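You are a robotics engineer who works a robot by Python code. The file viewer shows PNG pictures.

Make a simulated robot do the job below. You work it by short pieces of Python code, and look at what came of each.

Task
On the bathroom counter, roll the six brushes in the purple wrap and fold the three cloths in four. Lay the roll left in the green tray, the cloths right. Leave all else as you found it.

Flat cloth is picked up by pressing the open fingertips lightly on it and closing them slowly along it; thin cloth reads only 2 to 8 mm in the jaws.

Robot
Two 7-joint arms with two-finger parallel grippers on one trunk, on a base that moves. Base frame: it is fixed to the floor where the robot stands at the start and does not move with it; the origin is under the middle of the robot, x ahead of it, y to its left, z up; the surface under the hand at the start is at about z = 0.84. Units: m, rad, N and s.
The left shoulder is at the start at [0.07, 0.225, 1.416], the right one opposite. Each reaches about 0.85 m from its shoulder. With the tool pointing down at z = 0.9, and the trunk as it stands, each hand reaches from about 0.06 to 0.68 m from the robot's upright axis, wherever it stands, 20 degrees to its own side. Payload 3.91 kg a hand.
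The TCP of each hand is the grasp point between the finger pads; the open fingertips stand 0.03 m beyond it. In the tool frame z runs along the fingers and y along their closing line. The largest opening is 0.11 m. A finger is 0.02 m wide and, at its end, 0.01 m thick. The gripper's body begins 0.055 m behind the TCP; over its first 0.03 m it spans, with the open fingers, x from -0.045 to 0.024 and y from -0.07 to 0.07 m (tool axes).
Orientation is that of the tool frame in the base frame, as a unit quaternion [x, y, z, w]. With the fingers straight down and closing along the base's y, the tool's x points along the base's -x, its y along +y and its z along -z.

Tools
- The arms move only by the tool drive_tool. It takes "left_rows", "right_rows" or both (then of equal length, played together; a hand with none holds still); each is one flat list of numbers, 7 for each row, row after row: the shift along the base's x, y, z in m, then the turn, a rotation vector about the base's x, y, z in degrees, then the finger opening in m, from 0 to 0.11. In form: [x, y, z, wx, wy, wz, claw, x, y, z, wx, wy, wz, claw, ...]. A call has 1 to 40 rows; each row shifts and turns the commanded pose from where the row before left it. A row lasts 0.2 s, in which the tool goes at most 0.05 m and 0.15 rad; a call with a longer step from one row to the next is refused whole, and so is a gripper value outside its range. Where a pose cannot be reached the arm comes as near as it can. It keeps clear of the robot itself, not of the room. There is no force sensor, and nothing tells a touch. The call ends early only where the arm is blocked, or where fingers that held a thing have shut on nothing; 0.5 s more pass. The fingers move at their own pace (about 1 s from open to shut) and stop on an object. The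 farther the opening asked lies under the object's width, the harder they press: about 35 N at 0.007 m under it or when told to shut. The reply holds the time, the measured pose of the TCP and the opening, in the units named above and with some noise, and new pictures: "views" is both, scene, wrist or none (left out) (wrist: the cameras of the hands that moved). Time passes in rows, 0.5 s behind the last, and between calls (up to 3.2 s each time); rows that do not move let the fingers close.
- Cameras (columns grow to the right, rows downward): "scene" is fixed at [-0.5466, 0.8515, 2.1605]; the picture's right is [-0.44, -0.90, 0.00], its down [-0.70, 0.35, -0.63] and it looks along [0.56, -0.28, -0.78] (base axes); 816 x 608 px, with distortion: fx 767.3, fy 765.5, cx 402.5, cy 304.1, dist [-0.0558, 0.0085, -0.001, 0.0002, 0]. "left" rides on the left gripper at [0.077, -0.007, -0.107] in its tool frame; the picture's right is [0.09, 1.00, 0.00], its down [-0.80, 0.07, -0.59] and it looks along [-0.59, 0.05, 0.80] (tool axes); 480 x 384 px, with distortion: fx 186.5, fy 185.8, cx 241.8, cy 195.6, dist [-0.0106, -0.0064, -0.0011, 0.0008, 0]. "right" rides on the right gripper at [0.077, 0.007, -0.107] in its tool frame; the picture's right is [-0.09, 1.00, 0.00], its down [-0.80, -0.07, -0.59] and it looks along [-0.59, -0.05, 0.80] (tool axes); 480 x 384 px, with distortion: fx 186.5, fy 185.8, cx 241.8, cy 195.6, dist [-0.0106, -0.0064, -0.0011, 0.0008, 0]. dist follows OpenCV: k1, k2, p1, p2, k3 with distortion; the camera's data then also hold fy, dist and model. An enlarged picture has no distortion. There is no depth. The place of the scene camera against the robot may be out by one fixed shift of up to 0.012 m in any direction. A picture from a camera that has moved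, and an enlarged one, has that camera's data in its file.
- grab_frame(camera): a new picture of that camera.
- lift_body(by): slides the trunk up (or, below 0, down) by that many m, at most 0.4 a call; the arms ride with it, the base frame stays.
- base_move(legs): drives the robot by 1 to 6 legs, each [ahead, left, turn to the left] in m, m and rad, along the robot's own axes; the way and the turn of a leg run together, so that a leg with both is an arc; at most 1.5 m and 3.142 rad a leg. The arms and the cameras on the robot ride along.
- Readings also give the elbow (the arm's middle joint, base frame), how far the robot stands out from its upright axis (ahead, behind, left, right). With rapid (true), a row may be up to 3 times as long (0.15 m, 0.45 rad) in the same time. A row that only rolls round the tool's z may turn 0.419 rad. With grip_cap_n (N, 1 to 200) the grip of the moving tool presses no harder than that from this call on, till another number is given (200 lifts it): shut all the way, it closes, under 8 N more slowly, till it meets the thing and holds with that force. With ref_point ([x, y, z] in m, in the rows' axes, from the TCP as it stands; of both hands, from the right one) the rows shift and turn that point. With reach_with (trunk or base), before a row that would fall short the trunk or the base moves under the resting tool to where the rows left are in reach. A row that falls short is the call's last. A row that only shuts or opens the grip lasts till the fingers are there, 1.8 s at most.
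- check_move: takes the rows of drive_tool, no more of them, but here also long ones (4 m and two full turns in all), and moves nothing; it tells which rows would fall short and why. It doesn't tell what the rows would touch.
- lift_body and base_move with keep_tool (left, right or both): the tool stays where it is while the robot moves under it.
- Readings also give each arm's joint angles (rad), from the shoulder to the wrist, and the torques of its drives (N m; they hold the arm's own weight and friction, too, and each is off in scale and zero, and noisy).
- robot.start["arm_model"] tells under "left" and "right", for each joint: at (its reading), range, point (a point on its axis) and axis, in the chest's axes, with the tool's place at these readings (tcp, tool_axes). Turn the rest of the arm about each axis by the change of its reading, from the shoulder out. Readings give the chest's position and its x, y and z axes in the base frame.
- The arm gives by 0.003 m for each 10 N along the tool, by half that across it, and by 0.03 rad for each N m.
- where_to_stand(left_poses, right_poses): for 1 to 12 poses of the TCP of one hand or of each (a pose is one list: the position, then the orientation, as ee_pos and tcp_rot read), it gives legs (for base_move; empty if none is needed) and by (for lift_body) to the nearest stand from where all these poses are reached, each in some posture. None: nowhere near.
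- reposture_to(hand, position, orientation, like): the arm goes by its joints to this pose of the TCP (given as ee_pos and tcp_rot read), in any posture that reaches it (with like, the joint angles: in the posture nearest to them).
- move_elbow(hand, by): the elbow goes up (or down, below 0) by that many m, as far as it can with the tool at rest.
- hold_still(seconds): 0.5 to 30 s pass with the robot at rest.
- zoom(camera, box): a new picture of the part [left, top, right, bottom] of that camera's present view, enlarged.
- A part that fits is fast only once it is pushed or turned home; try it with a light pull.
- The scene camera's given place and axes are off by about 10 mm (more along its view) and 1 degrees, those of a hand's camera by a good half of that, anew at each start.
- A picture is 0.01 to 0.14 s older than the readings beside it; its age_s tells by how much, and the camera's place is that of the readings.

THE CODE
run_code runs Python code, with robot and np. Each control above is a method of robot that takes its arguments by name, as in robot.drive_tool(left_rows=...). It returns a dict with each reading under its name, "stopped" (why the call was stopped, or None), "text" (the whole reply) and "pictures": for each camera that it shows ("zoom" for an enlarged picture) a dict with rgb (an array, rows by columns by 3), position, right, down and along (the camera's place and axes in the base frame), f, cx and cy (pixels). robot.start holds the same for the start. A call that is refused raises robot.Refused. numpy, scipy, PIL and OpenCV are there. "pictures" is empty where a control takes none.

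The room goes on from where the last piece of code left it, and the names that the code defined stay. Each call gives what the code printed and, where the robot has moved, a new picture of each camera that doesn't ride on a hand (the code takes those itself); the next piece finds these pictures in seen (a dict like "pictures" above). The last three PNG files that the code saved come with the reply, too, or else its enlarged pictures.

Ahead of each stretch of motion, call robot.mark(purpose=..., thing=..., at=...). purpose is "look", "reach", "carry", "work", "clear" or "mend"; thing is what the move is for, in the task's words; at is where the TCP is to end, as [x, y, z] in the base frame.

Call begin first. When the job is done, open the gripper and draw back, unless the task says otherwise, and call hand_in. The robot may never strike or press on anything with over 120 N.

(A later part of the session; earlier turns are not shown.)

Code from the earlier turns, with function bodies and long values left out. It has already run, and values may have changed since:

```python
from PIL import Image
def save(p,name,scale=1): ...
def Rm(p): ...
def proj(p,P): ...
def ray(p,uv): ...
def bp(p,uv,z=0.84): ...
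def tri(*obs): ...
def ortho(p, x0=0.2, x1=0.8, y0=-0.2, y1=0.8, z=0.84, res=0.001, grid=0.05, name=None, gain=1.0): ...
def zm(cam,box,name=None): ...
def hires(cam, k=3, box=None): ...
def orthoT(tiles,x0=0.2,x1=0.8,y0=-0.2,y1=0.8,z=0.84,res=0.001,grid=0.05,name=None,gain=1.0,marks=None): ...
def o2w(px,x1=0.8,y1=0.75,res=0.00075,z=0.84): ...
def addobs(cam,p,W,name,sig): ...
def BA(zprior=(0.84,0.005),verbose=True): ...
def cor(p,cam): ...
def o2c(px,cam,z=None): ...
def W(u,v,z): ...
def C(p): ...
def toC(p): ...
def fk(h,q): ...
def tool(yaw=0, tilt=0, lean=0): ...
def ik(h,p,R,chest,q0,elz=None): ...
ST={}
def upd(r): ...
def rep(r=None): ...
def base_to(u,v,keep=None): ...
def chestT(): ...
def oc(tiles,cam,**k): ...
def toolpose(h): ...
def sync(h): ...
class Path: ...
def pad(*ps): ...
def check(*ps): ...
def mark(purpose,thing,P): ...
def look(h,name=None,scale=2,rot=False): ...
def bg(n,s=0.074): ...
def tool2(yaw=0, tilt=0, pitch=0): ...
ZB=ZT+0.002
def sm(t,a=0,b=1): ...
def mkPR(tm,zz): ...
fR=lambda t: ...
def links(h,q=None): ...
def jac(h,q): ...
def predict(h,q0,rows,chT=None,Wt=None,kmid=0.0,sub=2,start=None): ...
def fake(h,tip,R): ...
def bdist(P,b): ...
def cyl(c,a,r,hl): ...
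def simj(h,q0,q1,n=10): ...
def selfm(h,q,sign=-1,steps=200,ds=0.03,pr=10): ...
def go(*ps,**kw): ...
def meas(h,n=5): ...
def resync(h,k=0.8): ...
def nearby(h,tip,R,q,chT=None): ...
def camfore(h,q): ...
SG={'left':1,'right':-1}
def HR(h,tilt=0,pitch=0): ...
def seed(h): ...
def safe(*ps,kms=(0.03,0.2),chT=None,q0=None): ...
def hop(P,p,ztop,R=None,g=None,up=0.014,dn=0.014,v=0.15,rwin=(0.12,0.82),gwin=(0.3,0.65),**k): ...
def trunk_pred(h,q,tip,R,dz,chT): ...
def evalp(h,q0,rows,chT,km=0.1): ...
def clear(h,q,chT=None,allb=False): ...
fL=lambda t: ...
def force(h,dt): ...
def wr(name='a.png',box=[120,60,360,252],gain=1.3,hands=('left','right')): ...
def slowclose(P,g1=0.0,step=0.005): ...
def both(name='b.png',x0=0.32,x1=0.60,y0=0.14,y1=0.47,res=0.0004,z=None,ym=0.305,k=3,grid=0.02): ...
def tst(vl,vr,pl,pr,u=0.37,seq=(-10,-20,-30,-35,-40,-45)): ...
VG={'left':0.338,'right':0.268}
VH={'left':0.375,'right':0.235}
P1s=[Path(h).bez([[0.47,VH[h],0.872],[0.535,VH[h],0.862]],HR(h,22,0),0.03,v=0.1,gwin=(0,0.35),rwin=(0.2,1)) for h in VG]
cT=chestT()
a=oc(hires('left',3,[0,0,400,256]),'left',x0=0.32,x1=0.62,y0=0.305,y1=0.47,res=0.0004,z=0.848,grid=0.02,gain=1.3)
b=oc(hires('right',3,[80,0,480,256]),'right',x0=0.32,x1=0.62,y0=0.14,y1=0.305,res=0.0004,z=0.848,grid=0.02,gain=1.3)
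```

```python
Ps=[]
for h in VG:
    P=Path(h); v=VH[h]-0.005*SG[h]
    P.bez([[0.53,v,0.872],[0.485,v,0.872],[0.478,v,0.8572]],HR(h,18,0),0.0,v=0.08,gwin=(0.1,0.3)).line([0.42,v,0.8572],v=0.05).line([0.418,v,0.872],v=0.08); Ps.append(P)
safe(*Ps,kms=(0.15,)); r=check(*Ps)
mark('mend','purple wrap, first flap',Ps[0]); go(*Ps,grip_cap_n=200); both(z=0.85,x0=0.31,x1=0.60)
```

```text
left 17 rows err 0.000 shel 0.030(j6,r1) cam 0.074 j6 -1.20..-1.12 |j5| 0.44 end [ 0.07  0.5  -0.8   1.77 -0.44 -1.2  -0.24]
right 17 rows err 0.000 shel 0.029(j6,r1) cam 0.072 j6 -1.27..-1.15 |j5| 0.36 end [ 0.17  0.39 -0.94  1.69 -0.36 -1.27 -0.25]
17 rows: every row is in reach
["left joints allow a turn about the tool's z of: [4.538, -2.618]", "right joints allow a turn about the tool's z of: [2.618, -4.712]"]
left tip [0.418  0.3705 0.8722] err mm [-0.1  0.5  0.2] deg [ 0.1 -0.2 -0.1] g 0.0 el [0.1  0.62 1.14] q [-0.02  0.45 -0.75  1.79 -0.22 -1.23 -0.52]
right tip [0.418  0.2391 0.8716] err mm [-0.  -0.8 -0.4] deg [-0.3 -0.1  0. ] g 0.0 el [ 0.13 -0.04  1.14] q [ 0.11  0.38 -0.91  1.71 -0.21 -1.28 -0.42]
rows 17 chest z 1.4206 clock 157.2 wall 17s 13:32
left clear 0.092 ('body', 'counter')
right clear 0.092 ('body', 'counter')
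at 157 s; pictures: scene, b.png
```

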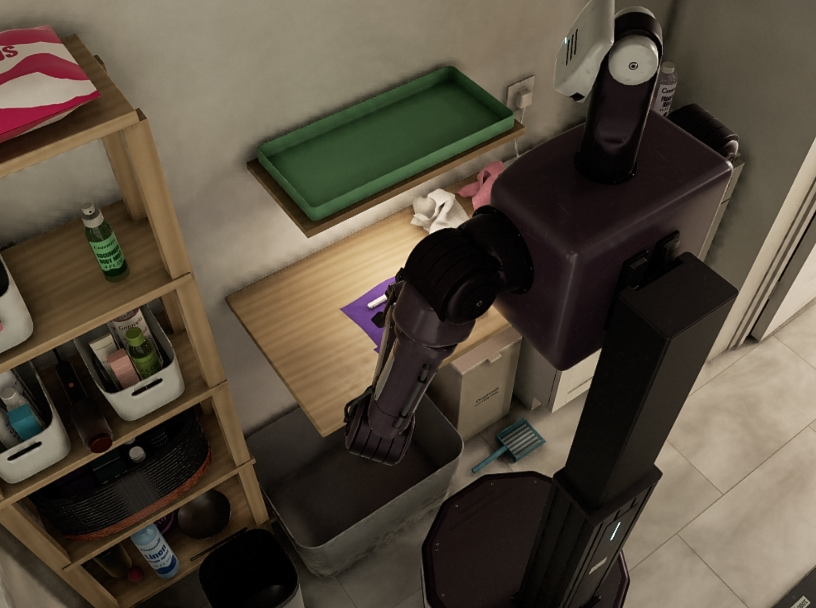

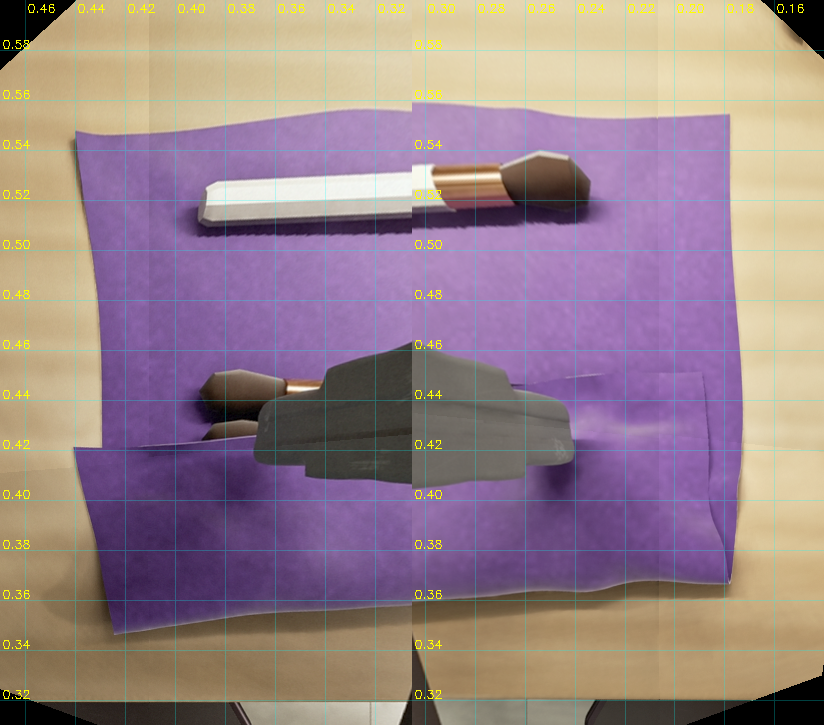

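```python
VH={'left':0.408,'right':0.208}; UF={'left':0.555,'right':0.562}
cT=chestT()
def farpath(h,P):
    return P.bez([[0.47,VH[h],0.874],[UF[h]-0.012,VH[h],0.866],[UF[h]-0.012,VH[h],0.8465]],HR(h,0,0),0.032,v=0.1,rwin=(0.55,0.95),gwin=(0.2,0.5))
for dz in (-0.06,-0.09):
    for h in VG:
        P0=Path(h); q=trunk_pred(h,ST[h+'_joint angles'],P0.p,P0.R,dz,cT); c2=(cT[0]+[0,0,dz],cT[1])
        P=farpath(h,Path(h)); print(dz,np.round(q,2),end=' '); Q2=safe(P,kms=(0.05,0.2),chT=c2,q0=q)
```

```text
-0.06 [-0.09  0.37 -0.57  1.95 -0.4  -1.39 -0.51] left 9 rows err 0.000 shel 0.025(j6,r6) cam 0.060 j6 -1.58..-1.36 |j5| 0.64 end [ 0.32 -0.04 -0.09  1.25 -0.63 -1.58 -0.83]
left 9 rows err 0.000 shel 0.025(j6,r6) cam 0.060 j6 -1.58..-1.35 |j5| 0.68 end [ 0.33 -0.04 -0.09  1.25 -0.67 -1.58 -0.8 ]
-0.06 [ 0.05  0.33 -0.76  1.86 -0.33 -1.44 -0.43] right 10 rows err 0.000 shel 0.021(j5,r8) cam 0.061 j6 -1.55..-1.38 |j5| 0.55 end [ 0.4  -0.09 -0.24  1.14 -0.55 -1.55 -0.77]
right 10 rows err 0.000 shel 0.021(j5,r8) cam 0.060 j6 -1.55..-1.37 |j5| 0.58 end [ 0.4  -0.09 -0.24  1.14 -0.57 -1.55 -0.75]
-0.09 [-0.13  0.31 -0.49  2.02 -0.42 -1.48 -0.57] left 9 rows err 0.000 shel 0.026(j6,r6) cam 0.058 j6 -1.68..-1.45 |j5| 0.55 end [ 0.3  -0.08 -0.07  1.36 -0.54 -1.68 -0.94]
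left 9 rows err 0.000 shel 0.026(j6,r6) cam 0.059 j6 -1.68..-1.45 |j5| 0.54 end [ 0.3  -0.08 -0.07  1.36 -0.51 -1.68 -0.96]
-0.09 [ 0.02  0.28 -0.7   1.94 -0.35 -1.53 -0.48] right 10 rows err 0.000 shel 0.024(j6,r7) cam 0.058 j6 -1.65..-1.47 |j5| 0.48 end [ 0.38 -0.12 -0.21  1.25 -0.47 -1.65 -0.87]
right 10 rows err 0.000 shel 0.024(j6,r7) cam 0.058 j6 -1.65..-1.47 |j5| 0.47 end [ 0.38 -0.12 -0.21  1.25 -0.46 -1.65 -0.88]
at 157 s; pictures: none, as the robot has not moved
```

```python
robot.mark(purpose='reach',thing='purple wrap, far edge',at=list(W(0.543,0.408,0.872)))
r=upd(robot.lift_body(by=-0.07,keep_tool='both')); print(r['text'].split('\n')[-1]); rep(r)
for h in VG: print(resync(h,0.7))
Ps=[Path(h).bez([[0.47,VH[h],0.874],[0.535,VH[h],0.864]],HR(h,10,0),0.032,v=0.1,rwin=(0.6,1),gwin=(0.2,0.5)) for h in VG]
safe(*Ps,kms=(0.15,)); r=check(*Ps)
if 'every row' in r['text']: go(*Ps); both(z=0.842,x0=0.40,x1=0.62)
Ps=[Path(h).bez([[UF[h]-0.012,VH[h],0.86],[UF[h]-0.012,VH[h],0.8465]],HR(h,0,0),v=0.08,w=0.07) for h in VG]
safe(*Ps,kms=(0.15,)); r=check(*Ps)
```

```text
chest axes: [[0.9907, 0.1364, -0.0023], [-0.1364, 0.9907, -0.0002], [0.0023, 0.0005, 1.0]]
left p [0.409  0.3697 0.9011] z [ 0.312 -0.002 -0.95 ] y [ 0.95 -0.    0.31] g 0.0 el [0.078 0.603 1.066] q [-0.11  0.36 -0.57  1.98 -0.35 -1.43 -0.56]
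right p [0.4089 0.2394 0.9015] z [ 0.309 -0.004 -0.951] y [-0.95 -0.   -0.31] g 0.0 el [ 0.108 -0.026  1.062] q [ 0.02  0.32 -0.75  1.91 -0.26 -1.48 -0.51]
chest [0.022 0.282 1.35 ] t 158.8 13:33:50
[ 0.2 -0.3  0.6]
[ 0.1 -0.6  1. ]
left 8 rows err 0.000 shel 0.021(j6,r6) cam 0.064 j6 -1.52..-1.40 |j5| 0.56 end [ 0.17  0.03 -0.17  1.53 -0.56 -1.52 -0.83]
right 8 rows err 0.000 shel 0.020(j6,r6) cam 0.062 j6 -1.52..-1.44 |j5| 0.46 end [ 0.24  0.   -0.35  1.46 -0.46 -1.52 -0.77]
8 rows: every row is in reach
["left joints allow a turn about the tool's z of: [3.665, -3.491]", "right joints allow a turn about the tool's z of: [2.967, -4.363]"]
left tip [0.5348 0.408  0.8634] err mm [-0.1  0.1 -0.5] deg [-0.   0.1 -0.2] g 0.0319 el [0.16 0.51 1.06] q [ 0.16  0.03 -0.18  1.56 -0.53 -1.52 -0.85]
right tip [0.5357 0.2084 0.8634] err mm [ 0.8  0.5 -0.5] deg [-0.2  0.2  0.2] g 0.0323 el [0.17 0.06 1.06] q [ 0.22  0.   -0.35  1.48 -0.44 -1.52 -0.79]
rows 8 chest z 1.3501 clock 160.9 wall 3s 13:33
left clear 0.021 ('j6', 'shelf')
right clear 0.022 ('j6', 'shelf')
left 4 rows err 0.000 shel 0.024(j6,r1) cam 0.061 j6 -1.62..-1.54 |j5| 0.54 end [ 0.3  -0.06 -0.09  1.31 -0.53 -1.62 -0.93]
right 4 rows err 0.000 shel 0.023(j5,r1) cam 0.061 j6 -1.59..-1.54 |j5| 0.46 end [ 0.38 -0.1  -0.24  1.2  -0.46 -1.59 -0.86]
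4 rows: every row is in reach
at 161 s; pictures: scene, b.png
```

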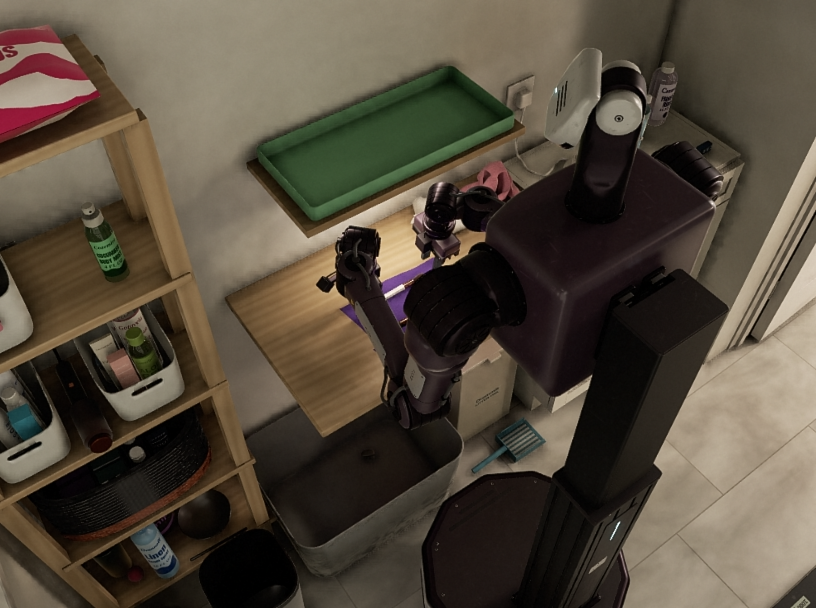

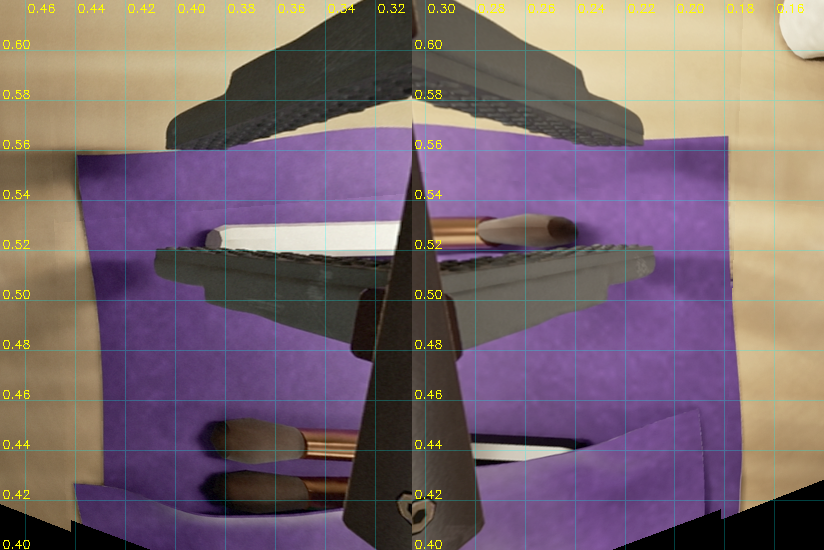

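```python
UF={'left':0.559,'right':0.565}; VH={'left':0.41,'right':0.208}
Ps=[Path(h).bez([[UF[h]-0.013,VH[h],0.86],[UF[h]-0.013,VH[h],0.845]],HR(h,0,0),v=0.08,w=0.07,ease=(True,False)).line([UF[h]-0.013,VH[h],0.8391],n=2,ease=False) for h in VG]
mark('reach','purple wrap, far edge',Ps[0]); go(*Ps)
Ps=[Path(h).grip(0.0) for h in VG]; go(*Ps,grip_cap_n=20); wr()
```

```text
["left joints allow a turn about the tool's z of: [3.316, -3.316]", "right joints allow a turn about the tool's z of: [1.745, -4.189]"]
left tip [0.5454 0.4105 0.8412] err mm [-0.6  0.5  2.1] deg [ 0.2 -0.  -0.1] g 0.0321 el [0.2  0.49 1.07] q [ 0.3  -0.05 -0.1   1.3  -0.54 -1.61 -0.92]
right tip [0.5526 0.2083 0.8411] err mm [0.7 0.3 2. ] deg [0.  0.2 0.1] g 0.0321 el [0.22 0.09 1.08] q [ 0.38 -0.1  -0.23  1.19 -0.45 -1.58 -0.87]
rows 6 chest z 1.3503 clock 162.2 wall 3s 13:34
left clear 0.038 ('j5', 'shelf')
right clear 0.037 ('j5', 'shelf')
["left joints allow a turn about the tool's z of: [3.316, -3.316]", "right joints allow a turn about the tool's z of: [1.745, -4.189]"]
left tip [0.5458 0.4101 0.8411] err mm [-0.2  0.1  2. ] deg [ 0.1  0.1 -0.2] g 0.007 el [0.2  0.49 1.07] q [ 0.31 -0.05 -0.1   1.29 -0.54 -1.61 -0.92]
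right tip [0.553  0.2086 0.8412] err mm [1.  0.6 2.1] deg [-0.1  0.1  0.2] g 0.002 el [0.22 0.09 1.08] q [ 0.38 -0.1  -0.24  1.18 -0.45 -1.58 -0.87]
rows 1 chest z 1.3501 clock 164.4 wall 9s 13:34
left clear 0.038 ('j5', 'shelf')
right clear 0.038 ('j5', 'shelf')
at 164 s; pictures: scene, a.png
```

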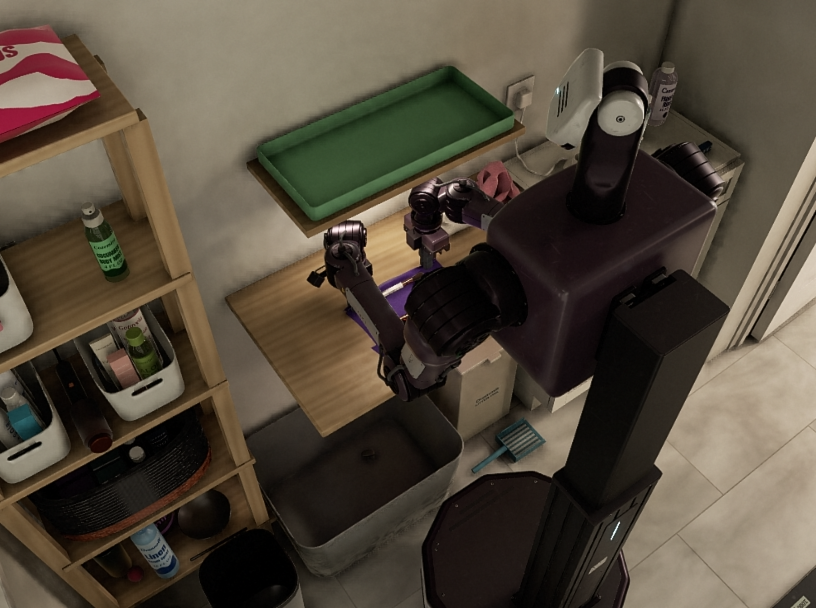

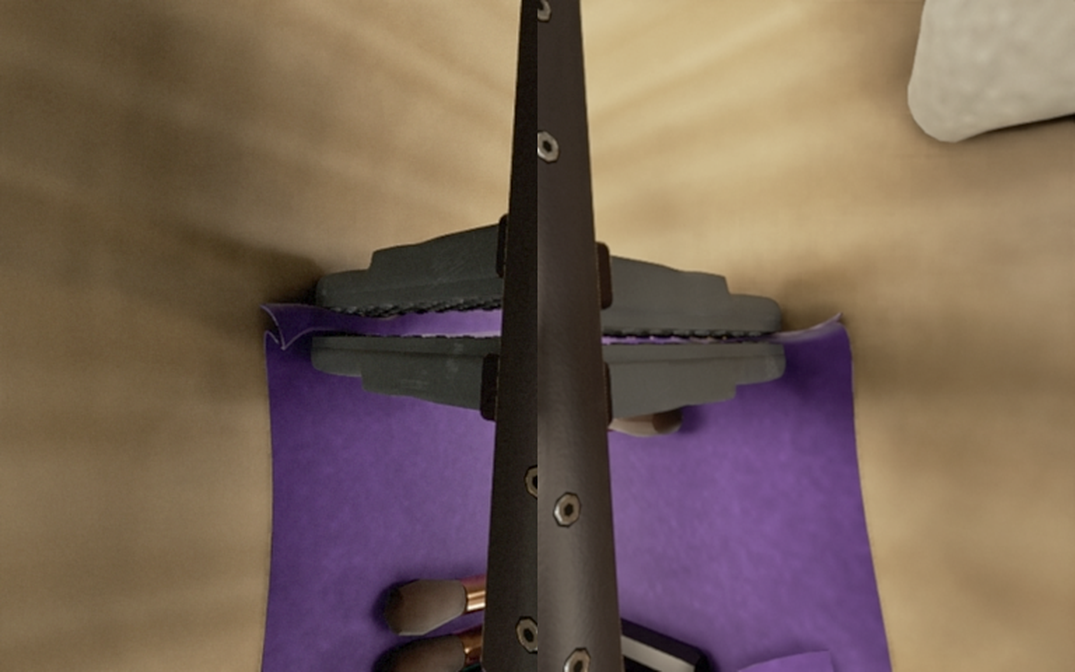

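```python
U0=0.549
def tipat(c,phi,r=0.008):
    ph=np.radians(phi); L=U0-c-r*(np.pi-ph); return c+r*np.sin(ph)-L*np.cos(ph),0.841+r+r*np.cos(ph)+L*np.sin(ph)
print(tipat(0.472,55),tipat(0.445,38))
Ps=[]
for h in VG:
    P=Path(h); v=VH[h]; u,z=tipat(0.468,52); P.bez([[0.535,v,0.862],[0.49,v,0.888],[u,v,z]],HR(h,28,0),v=0.05,rwin=(0,0.6),w=0.09); Ps.append(P)
safe(*Ps,kms=(0.15,)); r=check(*Ps)
if 'every row' in r['text']:
    mark('work','purple wrap, far side over the brushes',Ps[0]); go(*Ps); wr(box=[60,20,420,308])
```

```text
(np.float64(0.44439862808146274), np.float64(0.9023664186537754)) (np.float64(0.38359601559711726), np.float64(0.9071261961447956))
left 16 rows err 0.000 shel 0.026(j6,r5) cam 0.063 j6 -1.57..-1.23 |j5| 0.54 end [-0.08  0.62 -0.6   2.11 -0.37 -1.28 -0.38]
right 16 rows err 0.000 shel 0.025(j6,r5) cam 0.063 j6 -1.55..-1.30 |j5| 0.45 end [ 0.13  0.55 -0.88  2.03 -0.24 -1.38 -0.34]
16 rows: every row is in reach
["left joints allow a turn about the tool's z of: [4.538, -3.142]", "right joints allow a turn about the tool's z of: [3.665, -4.887]"]
left tip [0.4351 0.4108 0.9034] err mm [-0.3  0.8 -0.3] deg [ 0.1  0.2 -0.2] g 0.0068 el [0.08 0.67 1.1 ] q [-0.12  0.6  -0.6   2.12 -0.2  -1.3  -0.56]
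right tip [0.4359 0.2079 0.9028] err mm [ 0.4 -0.1 -0.9] deg [-0.1  0.  -0.1] g 0.002 el [ 0.13 -0.09  1.09] q [ 0.11  0.56 -0.9   2.05 -0.1  -1.38 -0.46]
rows 16 chest z 1.3501 clock 168.2 wall 21s 13:36
left clear 0.107 ('body', 'counter')
right clear 0.106 ('body', 'counter')
at 168 s; pictures: scene, a.png
```

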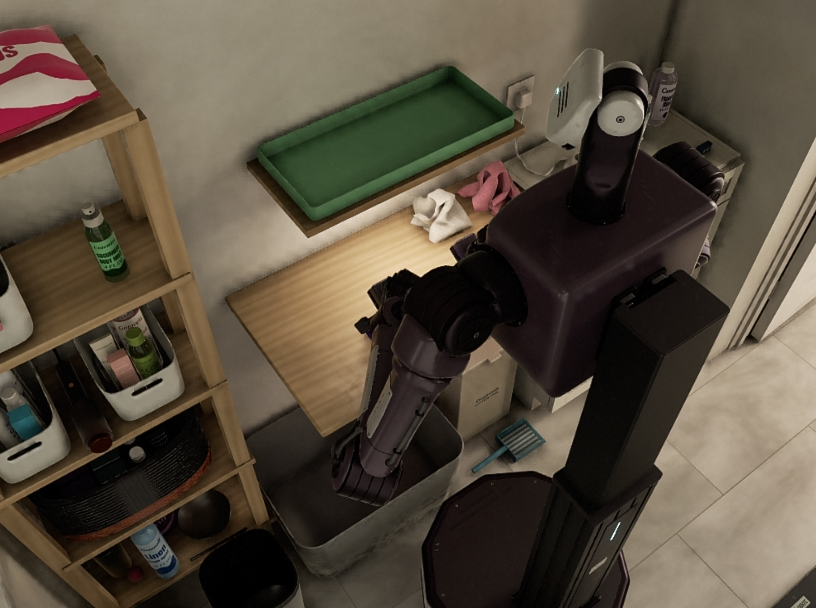

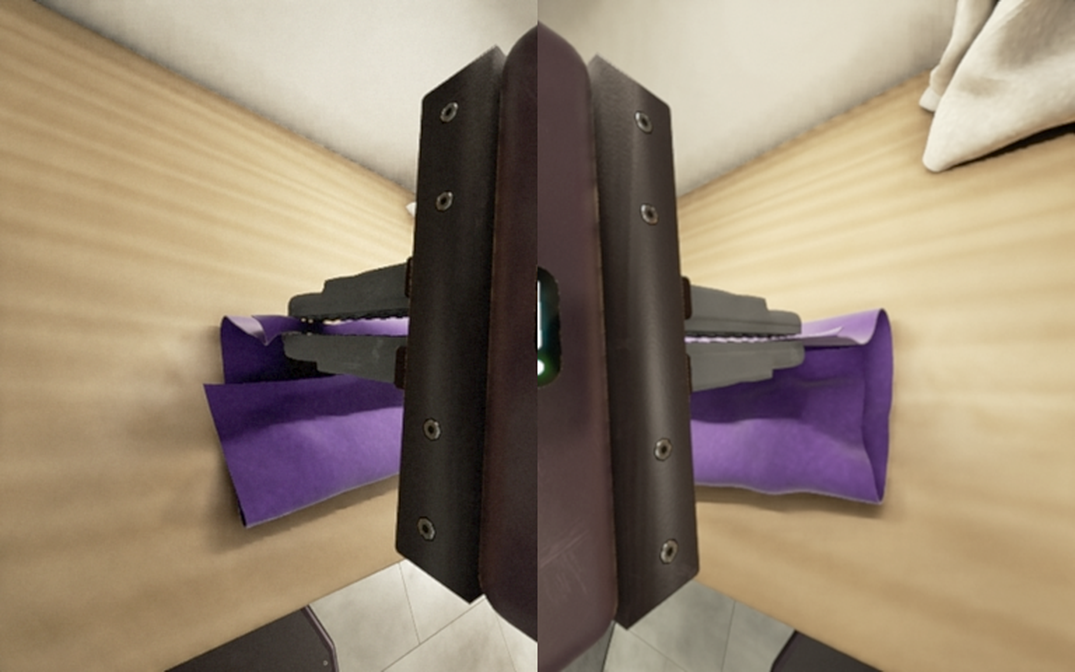

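```python
def both(name='b.png',x0=0.32,x1=0.60,y0=0.14,y1=0.47,res=0.0004,z=None,ym=0.305,k=3,grid=0.02,gain=1.5,bl=[80,64,400,320],br=[80,64,400,320]):
    z=ZB+0.006 if z is None else z
    a=oc(hires('left',k,bl),'left',x0=x0,x1=x1,y0=ym,y1=y1,res=res,z=z,grid=grid,gain=gain)
    b=oc(hires('right',k,br),'right',x0=x0,x1=x1,y0=y0,y1=ym,res=res,z=z,grid=grid,gain=gain)
    Image.fromarray(np.hstack([a,b])).save(name)
both(x0=0.31,x1=0.53,res=0.0003,z=0.85,gain=2.0)
```

```text
at 168 s; pictures: b.png
```

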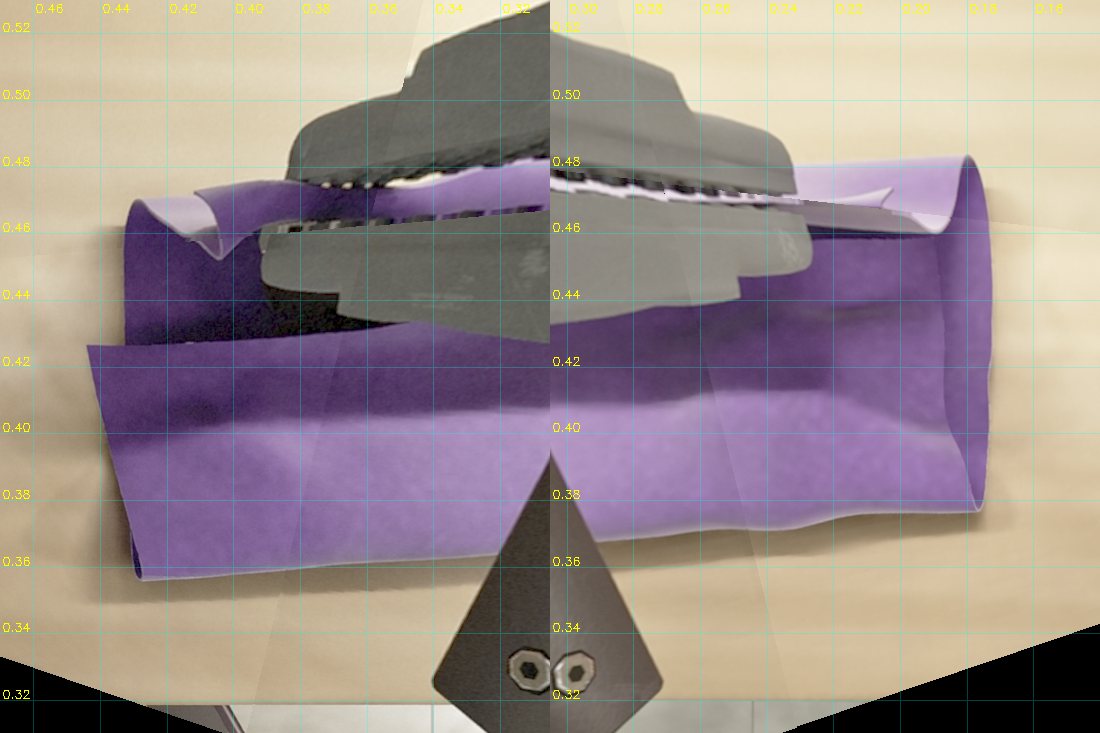

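```python
Ps=[]
for h,du in (('left',0.003),('right',-0.006)):
    P=Path(h); v=VH[h]; u,z=tipat(0.447,42); P.line([u+du,v,z],HR(h,32,0),v=0.045,n=7)
    P.bez([[0.415,v,0.934],[0.452,v,0.943]],HR(h,42,0),v=0.07,n=6); Ps.append(P)
print(u,z); safe(*Ps,kms=(0.15,)); r=check(*Ps)
if 'every row' in r['text']:
    mark('work','purple wrap, far side over the brushes',Ps[0]); go(*Ps); wr(box=[40,40,400,328],gain=1.8); both(x0=0.31,x1=0.53,res=0.0003,z=0.85,gain=2.0)
```

```text
0.39087151037438467 0.9103033808960844
left 14 rows err 0.000  cam 0.072 j6 -1.28..-1.21 |j5| 0.28 end [ 0.53  0.96 -1.43  2.2   0.28 -1.21 -0.33]
right 15 rows err 0.000  cam 0.065 j6 -1.40..-1.36 |j5| 0.11 end [ 0.75  0.76 -1.59  2.12 -0.01 -1.36  0.01]
15 rows: every row is in reach
["left joints allow a turn about the tool's z of: [4.887, -4.014]", "right joints allow a turn about the tool's z of: [5.061, -5.236]"]
left tip [0.452  0.4107 0.9421] err mm [ 0.1  0.7 -0.8] deg [ 0.1  0.2 -0.2] g 0.0022 el [0.18 0.74 1.18] q [ 0.47  0.94 -1.41  2.2   0.39 -1.22 -0.46]
right tip [0.4521 0.2081 0.9424] err mm [-0.   0.1 -0.7] deg [ 0.1 -0.1 -0.2] g 0.002 el [ 0.24 -0.14  1.18] q [ 0.75  0.77 -1.64  2.13  0.17 -1.35 -0.11]
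rows 15 chest z 1.3501 clock 171.7 wall 28s 13:38
left clear 0.103 ('body', 'shelf')
right clear 0.104 ('body', 'shelf')
at 172 s; pictures: scene, a.png, b.png
```

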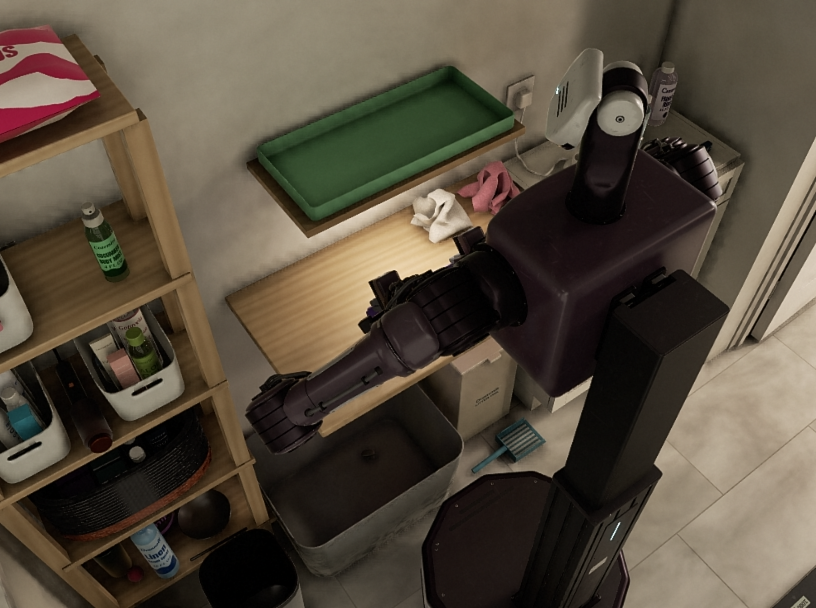

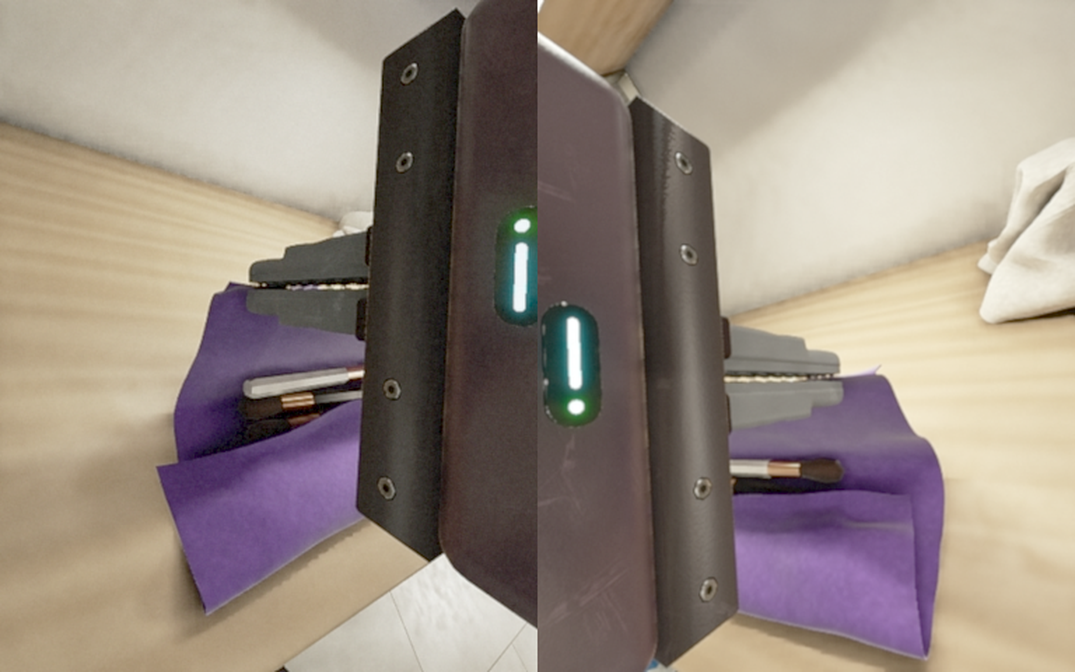

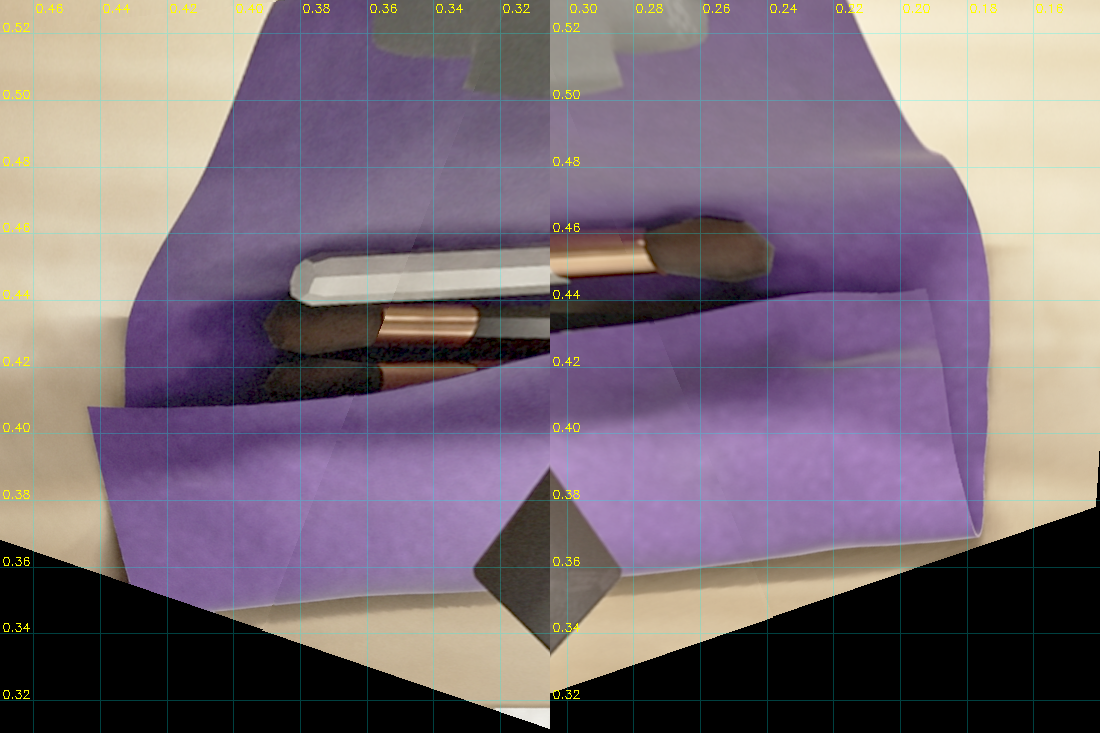

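```python
a_=np.rot90(zm('left',[190,120,310,216])['rgb'],1); b_=np.rot90(zm('right',[170,120,290,216])['rgb'],-1)
im=np.hstack([a_,b_]); im=(255*(im/255.)**(1/2.0)).astype(np.uint8); Image.fromarray(im).resize((1152,720),Image.LANCZOS).save('a.png')
```

```text
at 172 s; pictures: a.png
```

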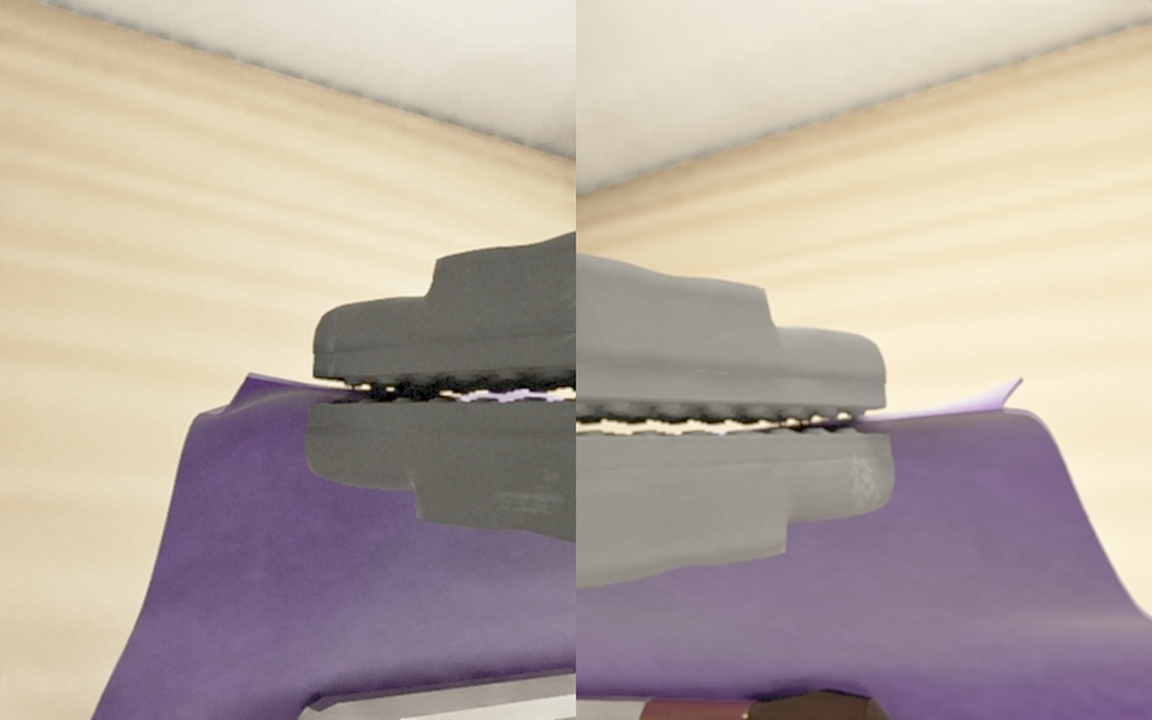

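```python
Ps=[]
for h,dz in (('left',0.021),('right',0.027)):
    P=Path(h); P.by([-0.004,0,dz],v=0.025); Ps.append(P)
safe(*Ps,kms=(0.15,))
mark('work','purple wrap, far side over the brushes',Ps[0]); go(*Ps); wr(box=[60,80,300,272],hands=('left',),gain=2.0); 
a_=np.rot90(zm('left',[80,100,280,260])['rgb'],1); b_=np.rot90(zm('right',[200,100,400,260])['rgb'],-1)
im=np.hstack([a_,b_]); im=(255*(im/255.)**(1/2.0)).astype(np.uint8); Image.fromarray(im).resize((1152,720),Image.LANCZOS).save('a.png')
both(x0=0.31,x1=0.53,res=0.0003,z=0.85,gain=2.0,bl=[0,64,320,320],br=[160,64,480,320])
```

```text
left 6 rows err 0.000  cam 0.073 j6 -1.26..-1.21 |j5| 0.35 end [ 0.45  0.98 -1.33  2.26  0.26 -1.26 -0.37]
right 7 rows err 0.000  cam 0.064 j6 -1.41..-1.36 |j5| 0.13 end [ 0.65  0.78 -1.46  2.19  0.01 -1.41 -0.1 ]
["left joints allow a turn about the tool's z of: [4.887, -4.189]", "right joints allow a turn about the tool's z of: [5.236, -5.236]"]
left tip [0.4477 0.41   0.9627] err mm [-0.2 -0.  -1.2] deg [ 0.1  0.2 -0. ] g 0.0022 el [0.18 0.74 1.18] q [ 0.46  0.96 -1.36  2.26  0.36 -1.27 -0.46]
right tip [0.4487 0.2086 0.9696] err mm [ 0.6  0.6 -0.5] deg [ 0.1 -0.1 -0.2] g 0.002 el [ 0.23 -0.14  1.18] q [ 0.68  0.79 -1.51  2.2   0.12 -1.41 -0.16]
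rows 7 chest z 1.3501 clock 174.2 wall 30s 13:39
left clear 0.093 ('body', 'shelf')
right clear 0.088 ('body', 'shelf')
at 175 s; pictures: scene, a.png, b.png
```

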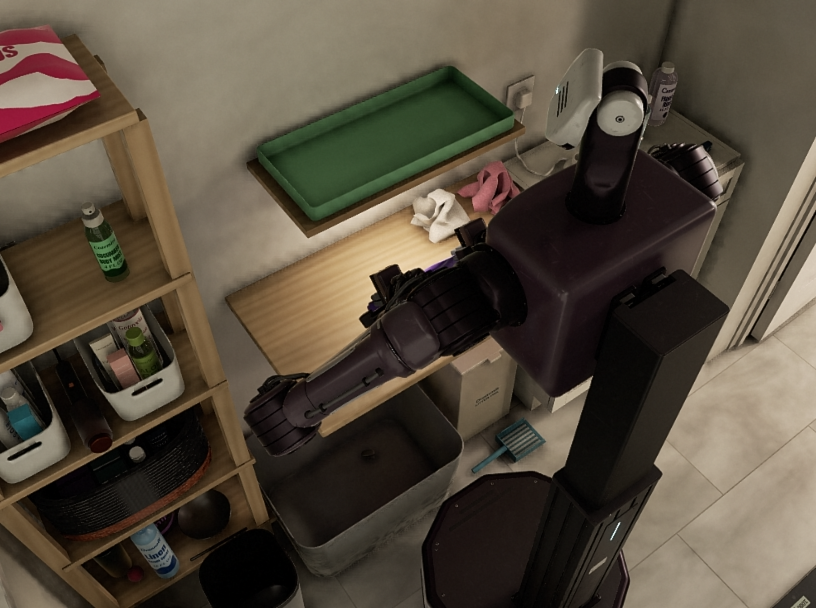

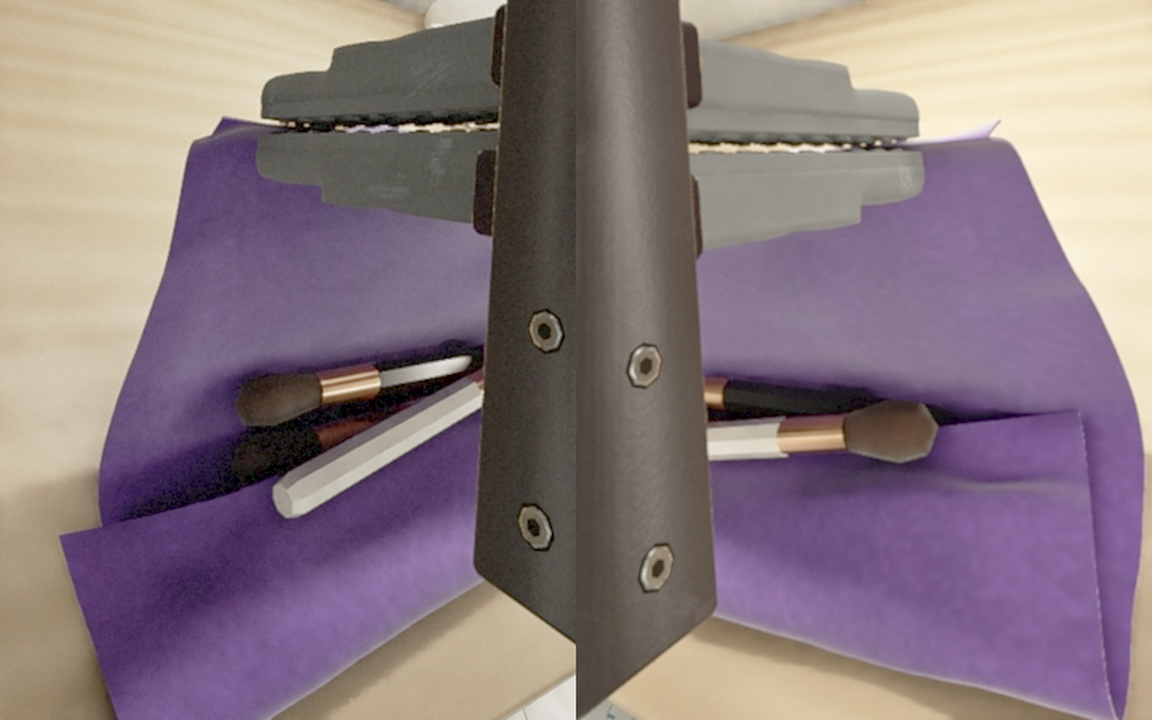

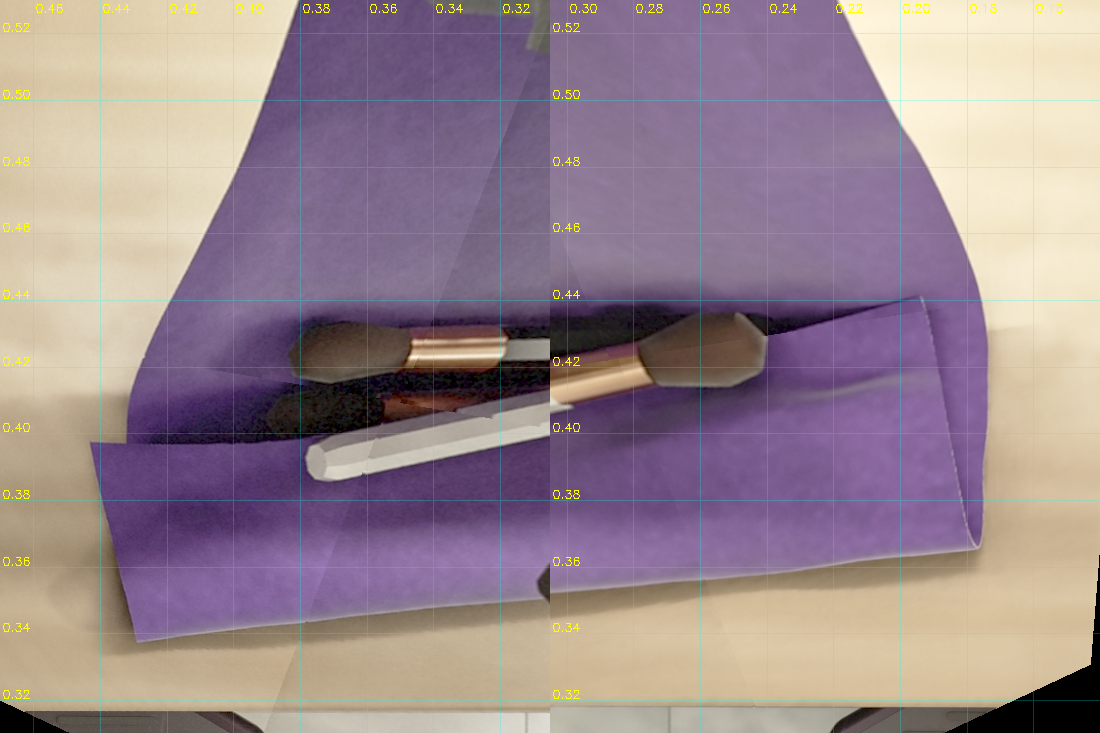

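```python
Ps=[]
for h,d in (('left',[-0.016,0,0.009]),('right',[-0.016,0,0.015])):
    P=Path(h); P.by(d,v=0.025,n=5); Ps.append(P)
mark('work','purple wrap, far side over the brushes',Ps[0]); go(*Ps)
def wz(bl=[80,100,280,260],br=[200,100,400,260],gain=2.0,name='a.png'):
    a_=np.rot90(zm('left',bl)['rgb'],1); b_=np.rot90(zm('right',br)['rgb'],-1)
    im=np.hstack([a_,b_]); im=(255*(im/255.)**(1/gain)).astype(np.uint8); Image.fromarray(im).resize((1152,720),Image.LANCZOS).save(name)
wz(); both(x0=0.31,x1=0.49,res=0.0003,z=0.855,gain=2.0,bl=[0,64,320,320],br=[160,64,480,320])
```

```text
["left joints allow a turn about the tool's z of: [5.061, -4.887]", "right joints allow a turn about the tool's z of: [4.014, -3.84]"]
left tip [0.4318 0.4095 0.9721] err mm [-0.2 -0.5 -0.8] deg [ 0.1  0.2 -0.2] g 0.0022 el [0.19 0.75 1.2 ] q [ 0.61  0.99 -1.56  2.32  0.47 -1.3  -0.46]
right tip [0.4333 0.2082 0.9842] err mm [ 1.2  0.3 -0.9] deg [ 0.1 -0.1 -0.2] g 0.002 el [ 0.23 -0.15  1.18] q [ 0.71  0.81 -1.55  2.27  0.12 -1.46 -0.14]
rows 6 chest z 1.3501 clock 175.9 wall 13s 13:40
left clear 0.097 ('body', 'shelf')
right clear 0.089 ('body', 'shelf')
at 177 s; pictures: scene, a.png, b.png
```

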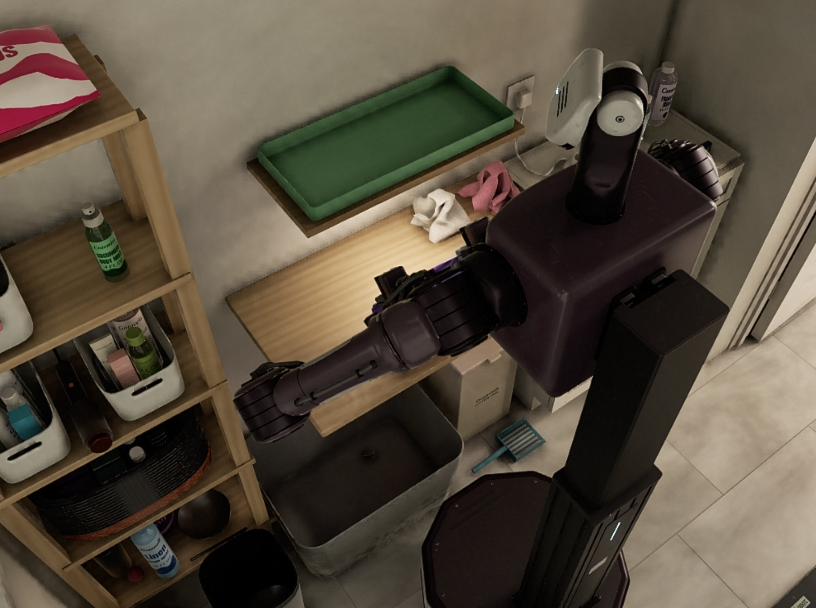

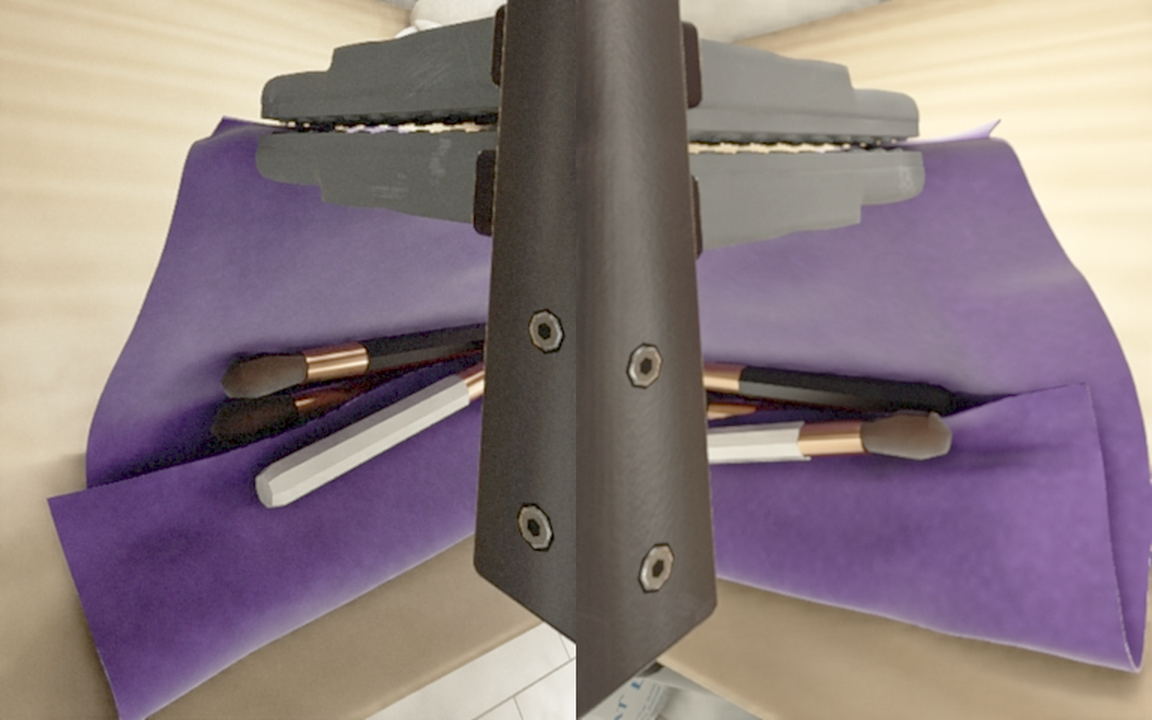

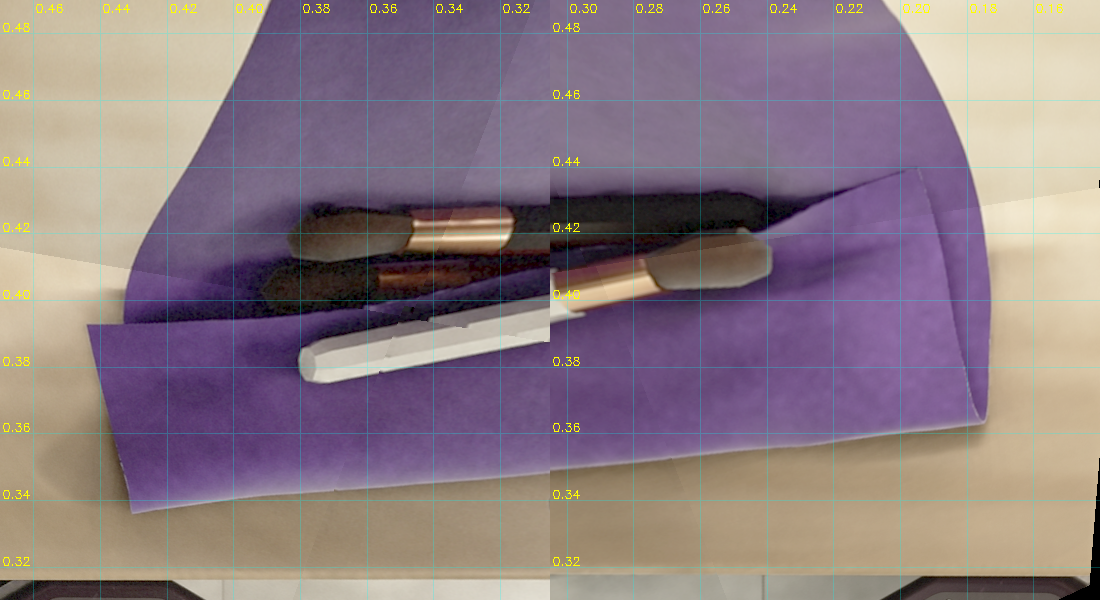

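```python
import inspect
rep()
a=look('left')['rgb']; b=look('right')['rgb']
im=np.hstack([np.rot90(a,1),np.rot90(b,-1)])
Image.fromarray(im).resize((im.shape[1]*2,im.shape[0]*2),Image.LANCZOS).save('c.png')
wr()
save(robot.grab_frame(camera='scene')['pictures']['scene'],'s.png',1)
```

```text
left p [0.4118 0.4095 0.9945] z [ 0.666 -0.    -0.746] y [ 0.75 -0.    0.67] g 0.0022 el [0.195 0.747 1.202] q [ 0.61  0.99 -1.56  2.32  0.47 -1.3  -0.46]
right p [0.4132 0.2083 1.0064] z [ 0.671 -0.    -0.741] y [-0.74  0.   -0.67] g 0.002 el [ 0.231 -0.147  1.182] q [ 0.71  0.81 -1.55  2.27  0.12 -1.46 -0.14]
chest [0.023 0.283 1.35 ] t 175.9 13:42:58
at 178 s; pictures: c.png, a.png, s.png
```

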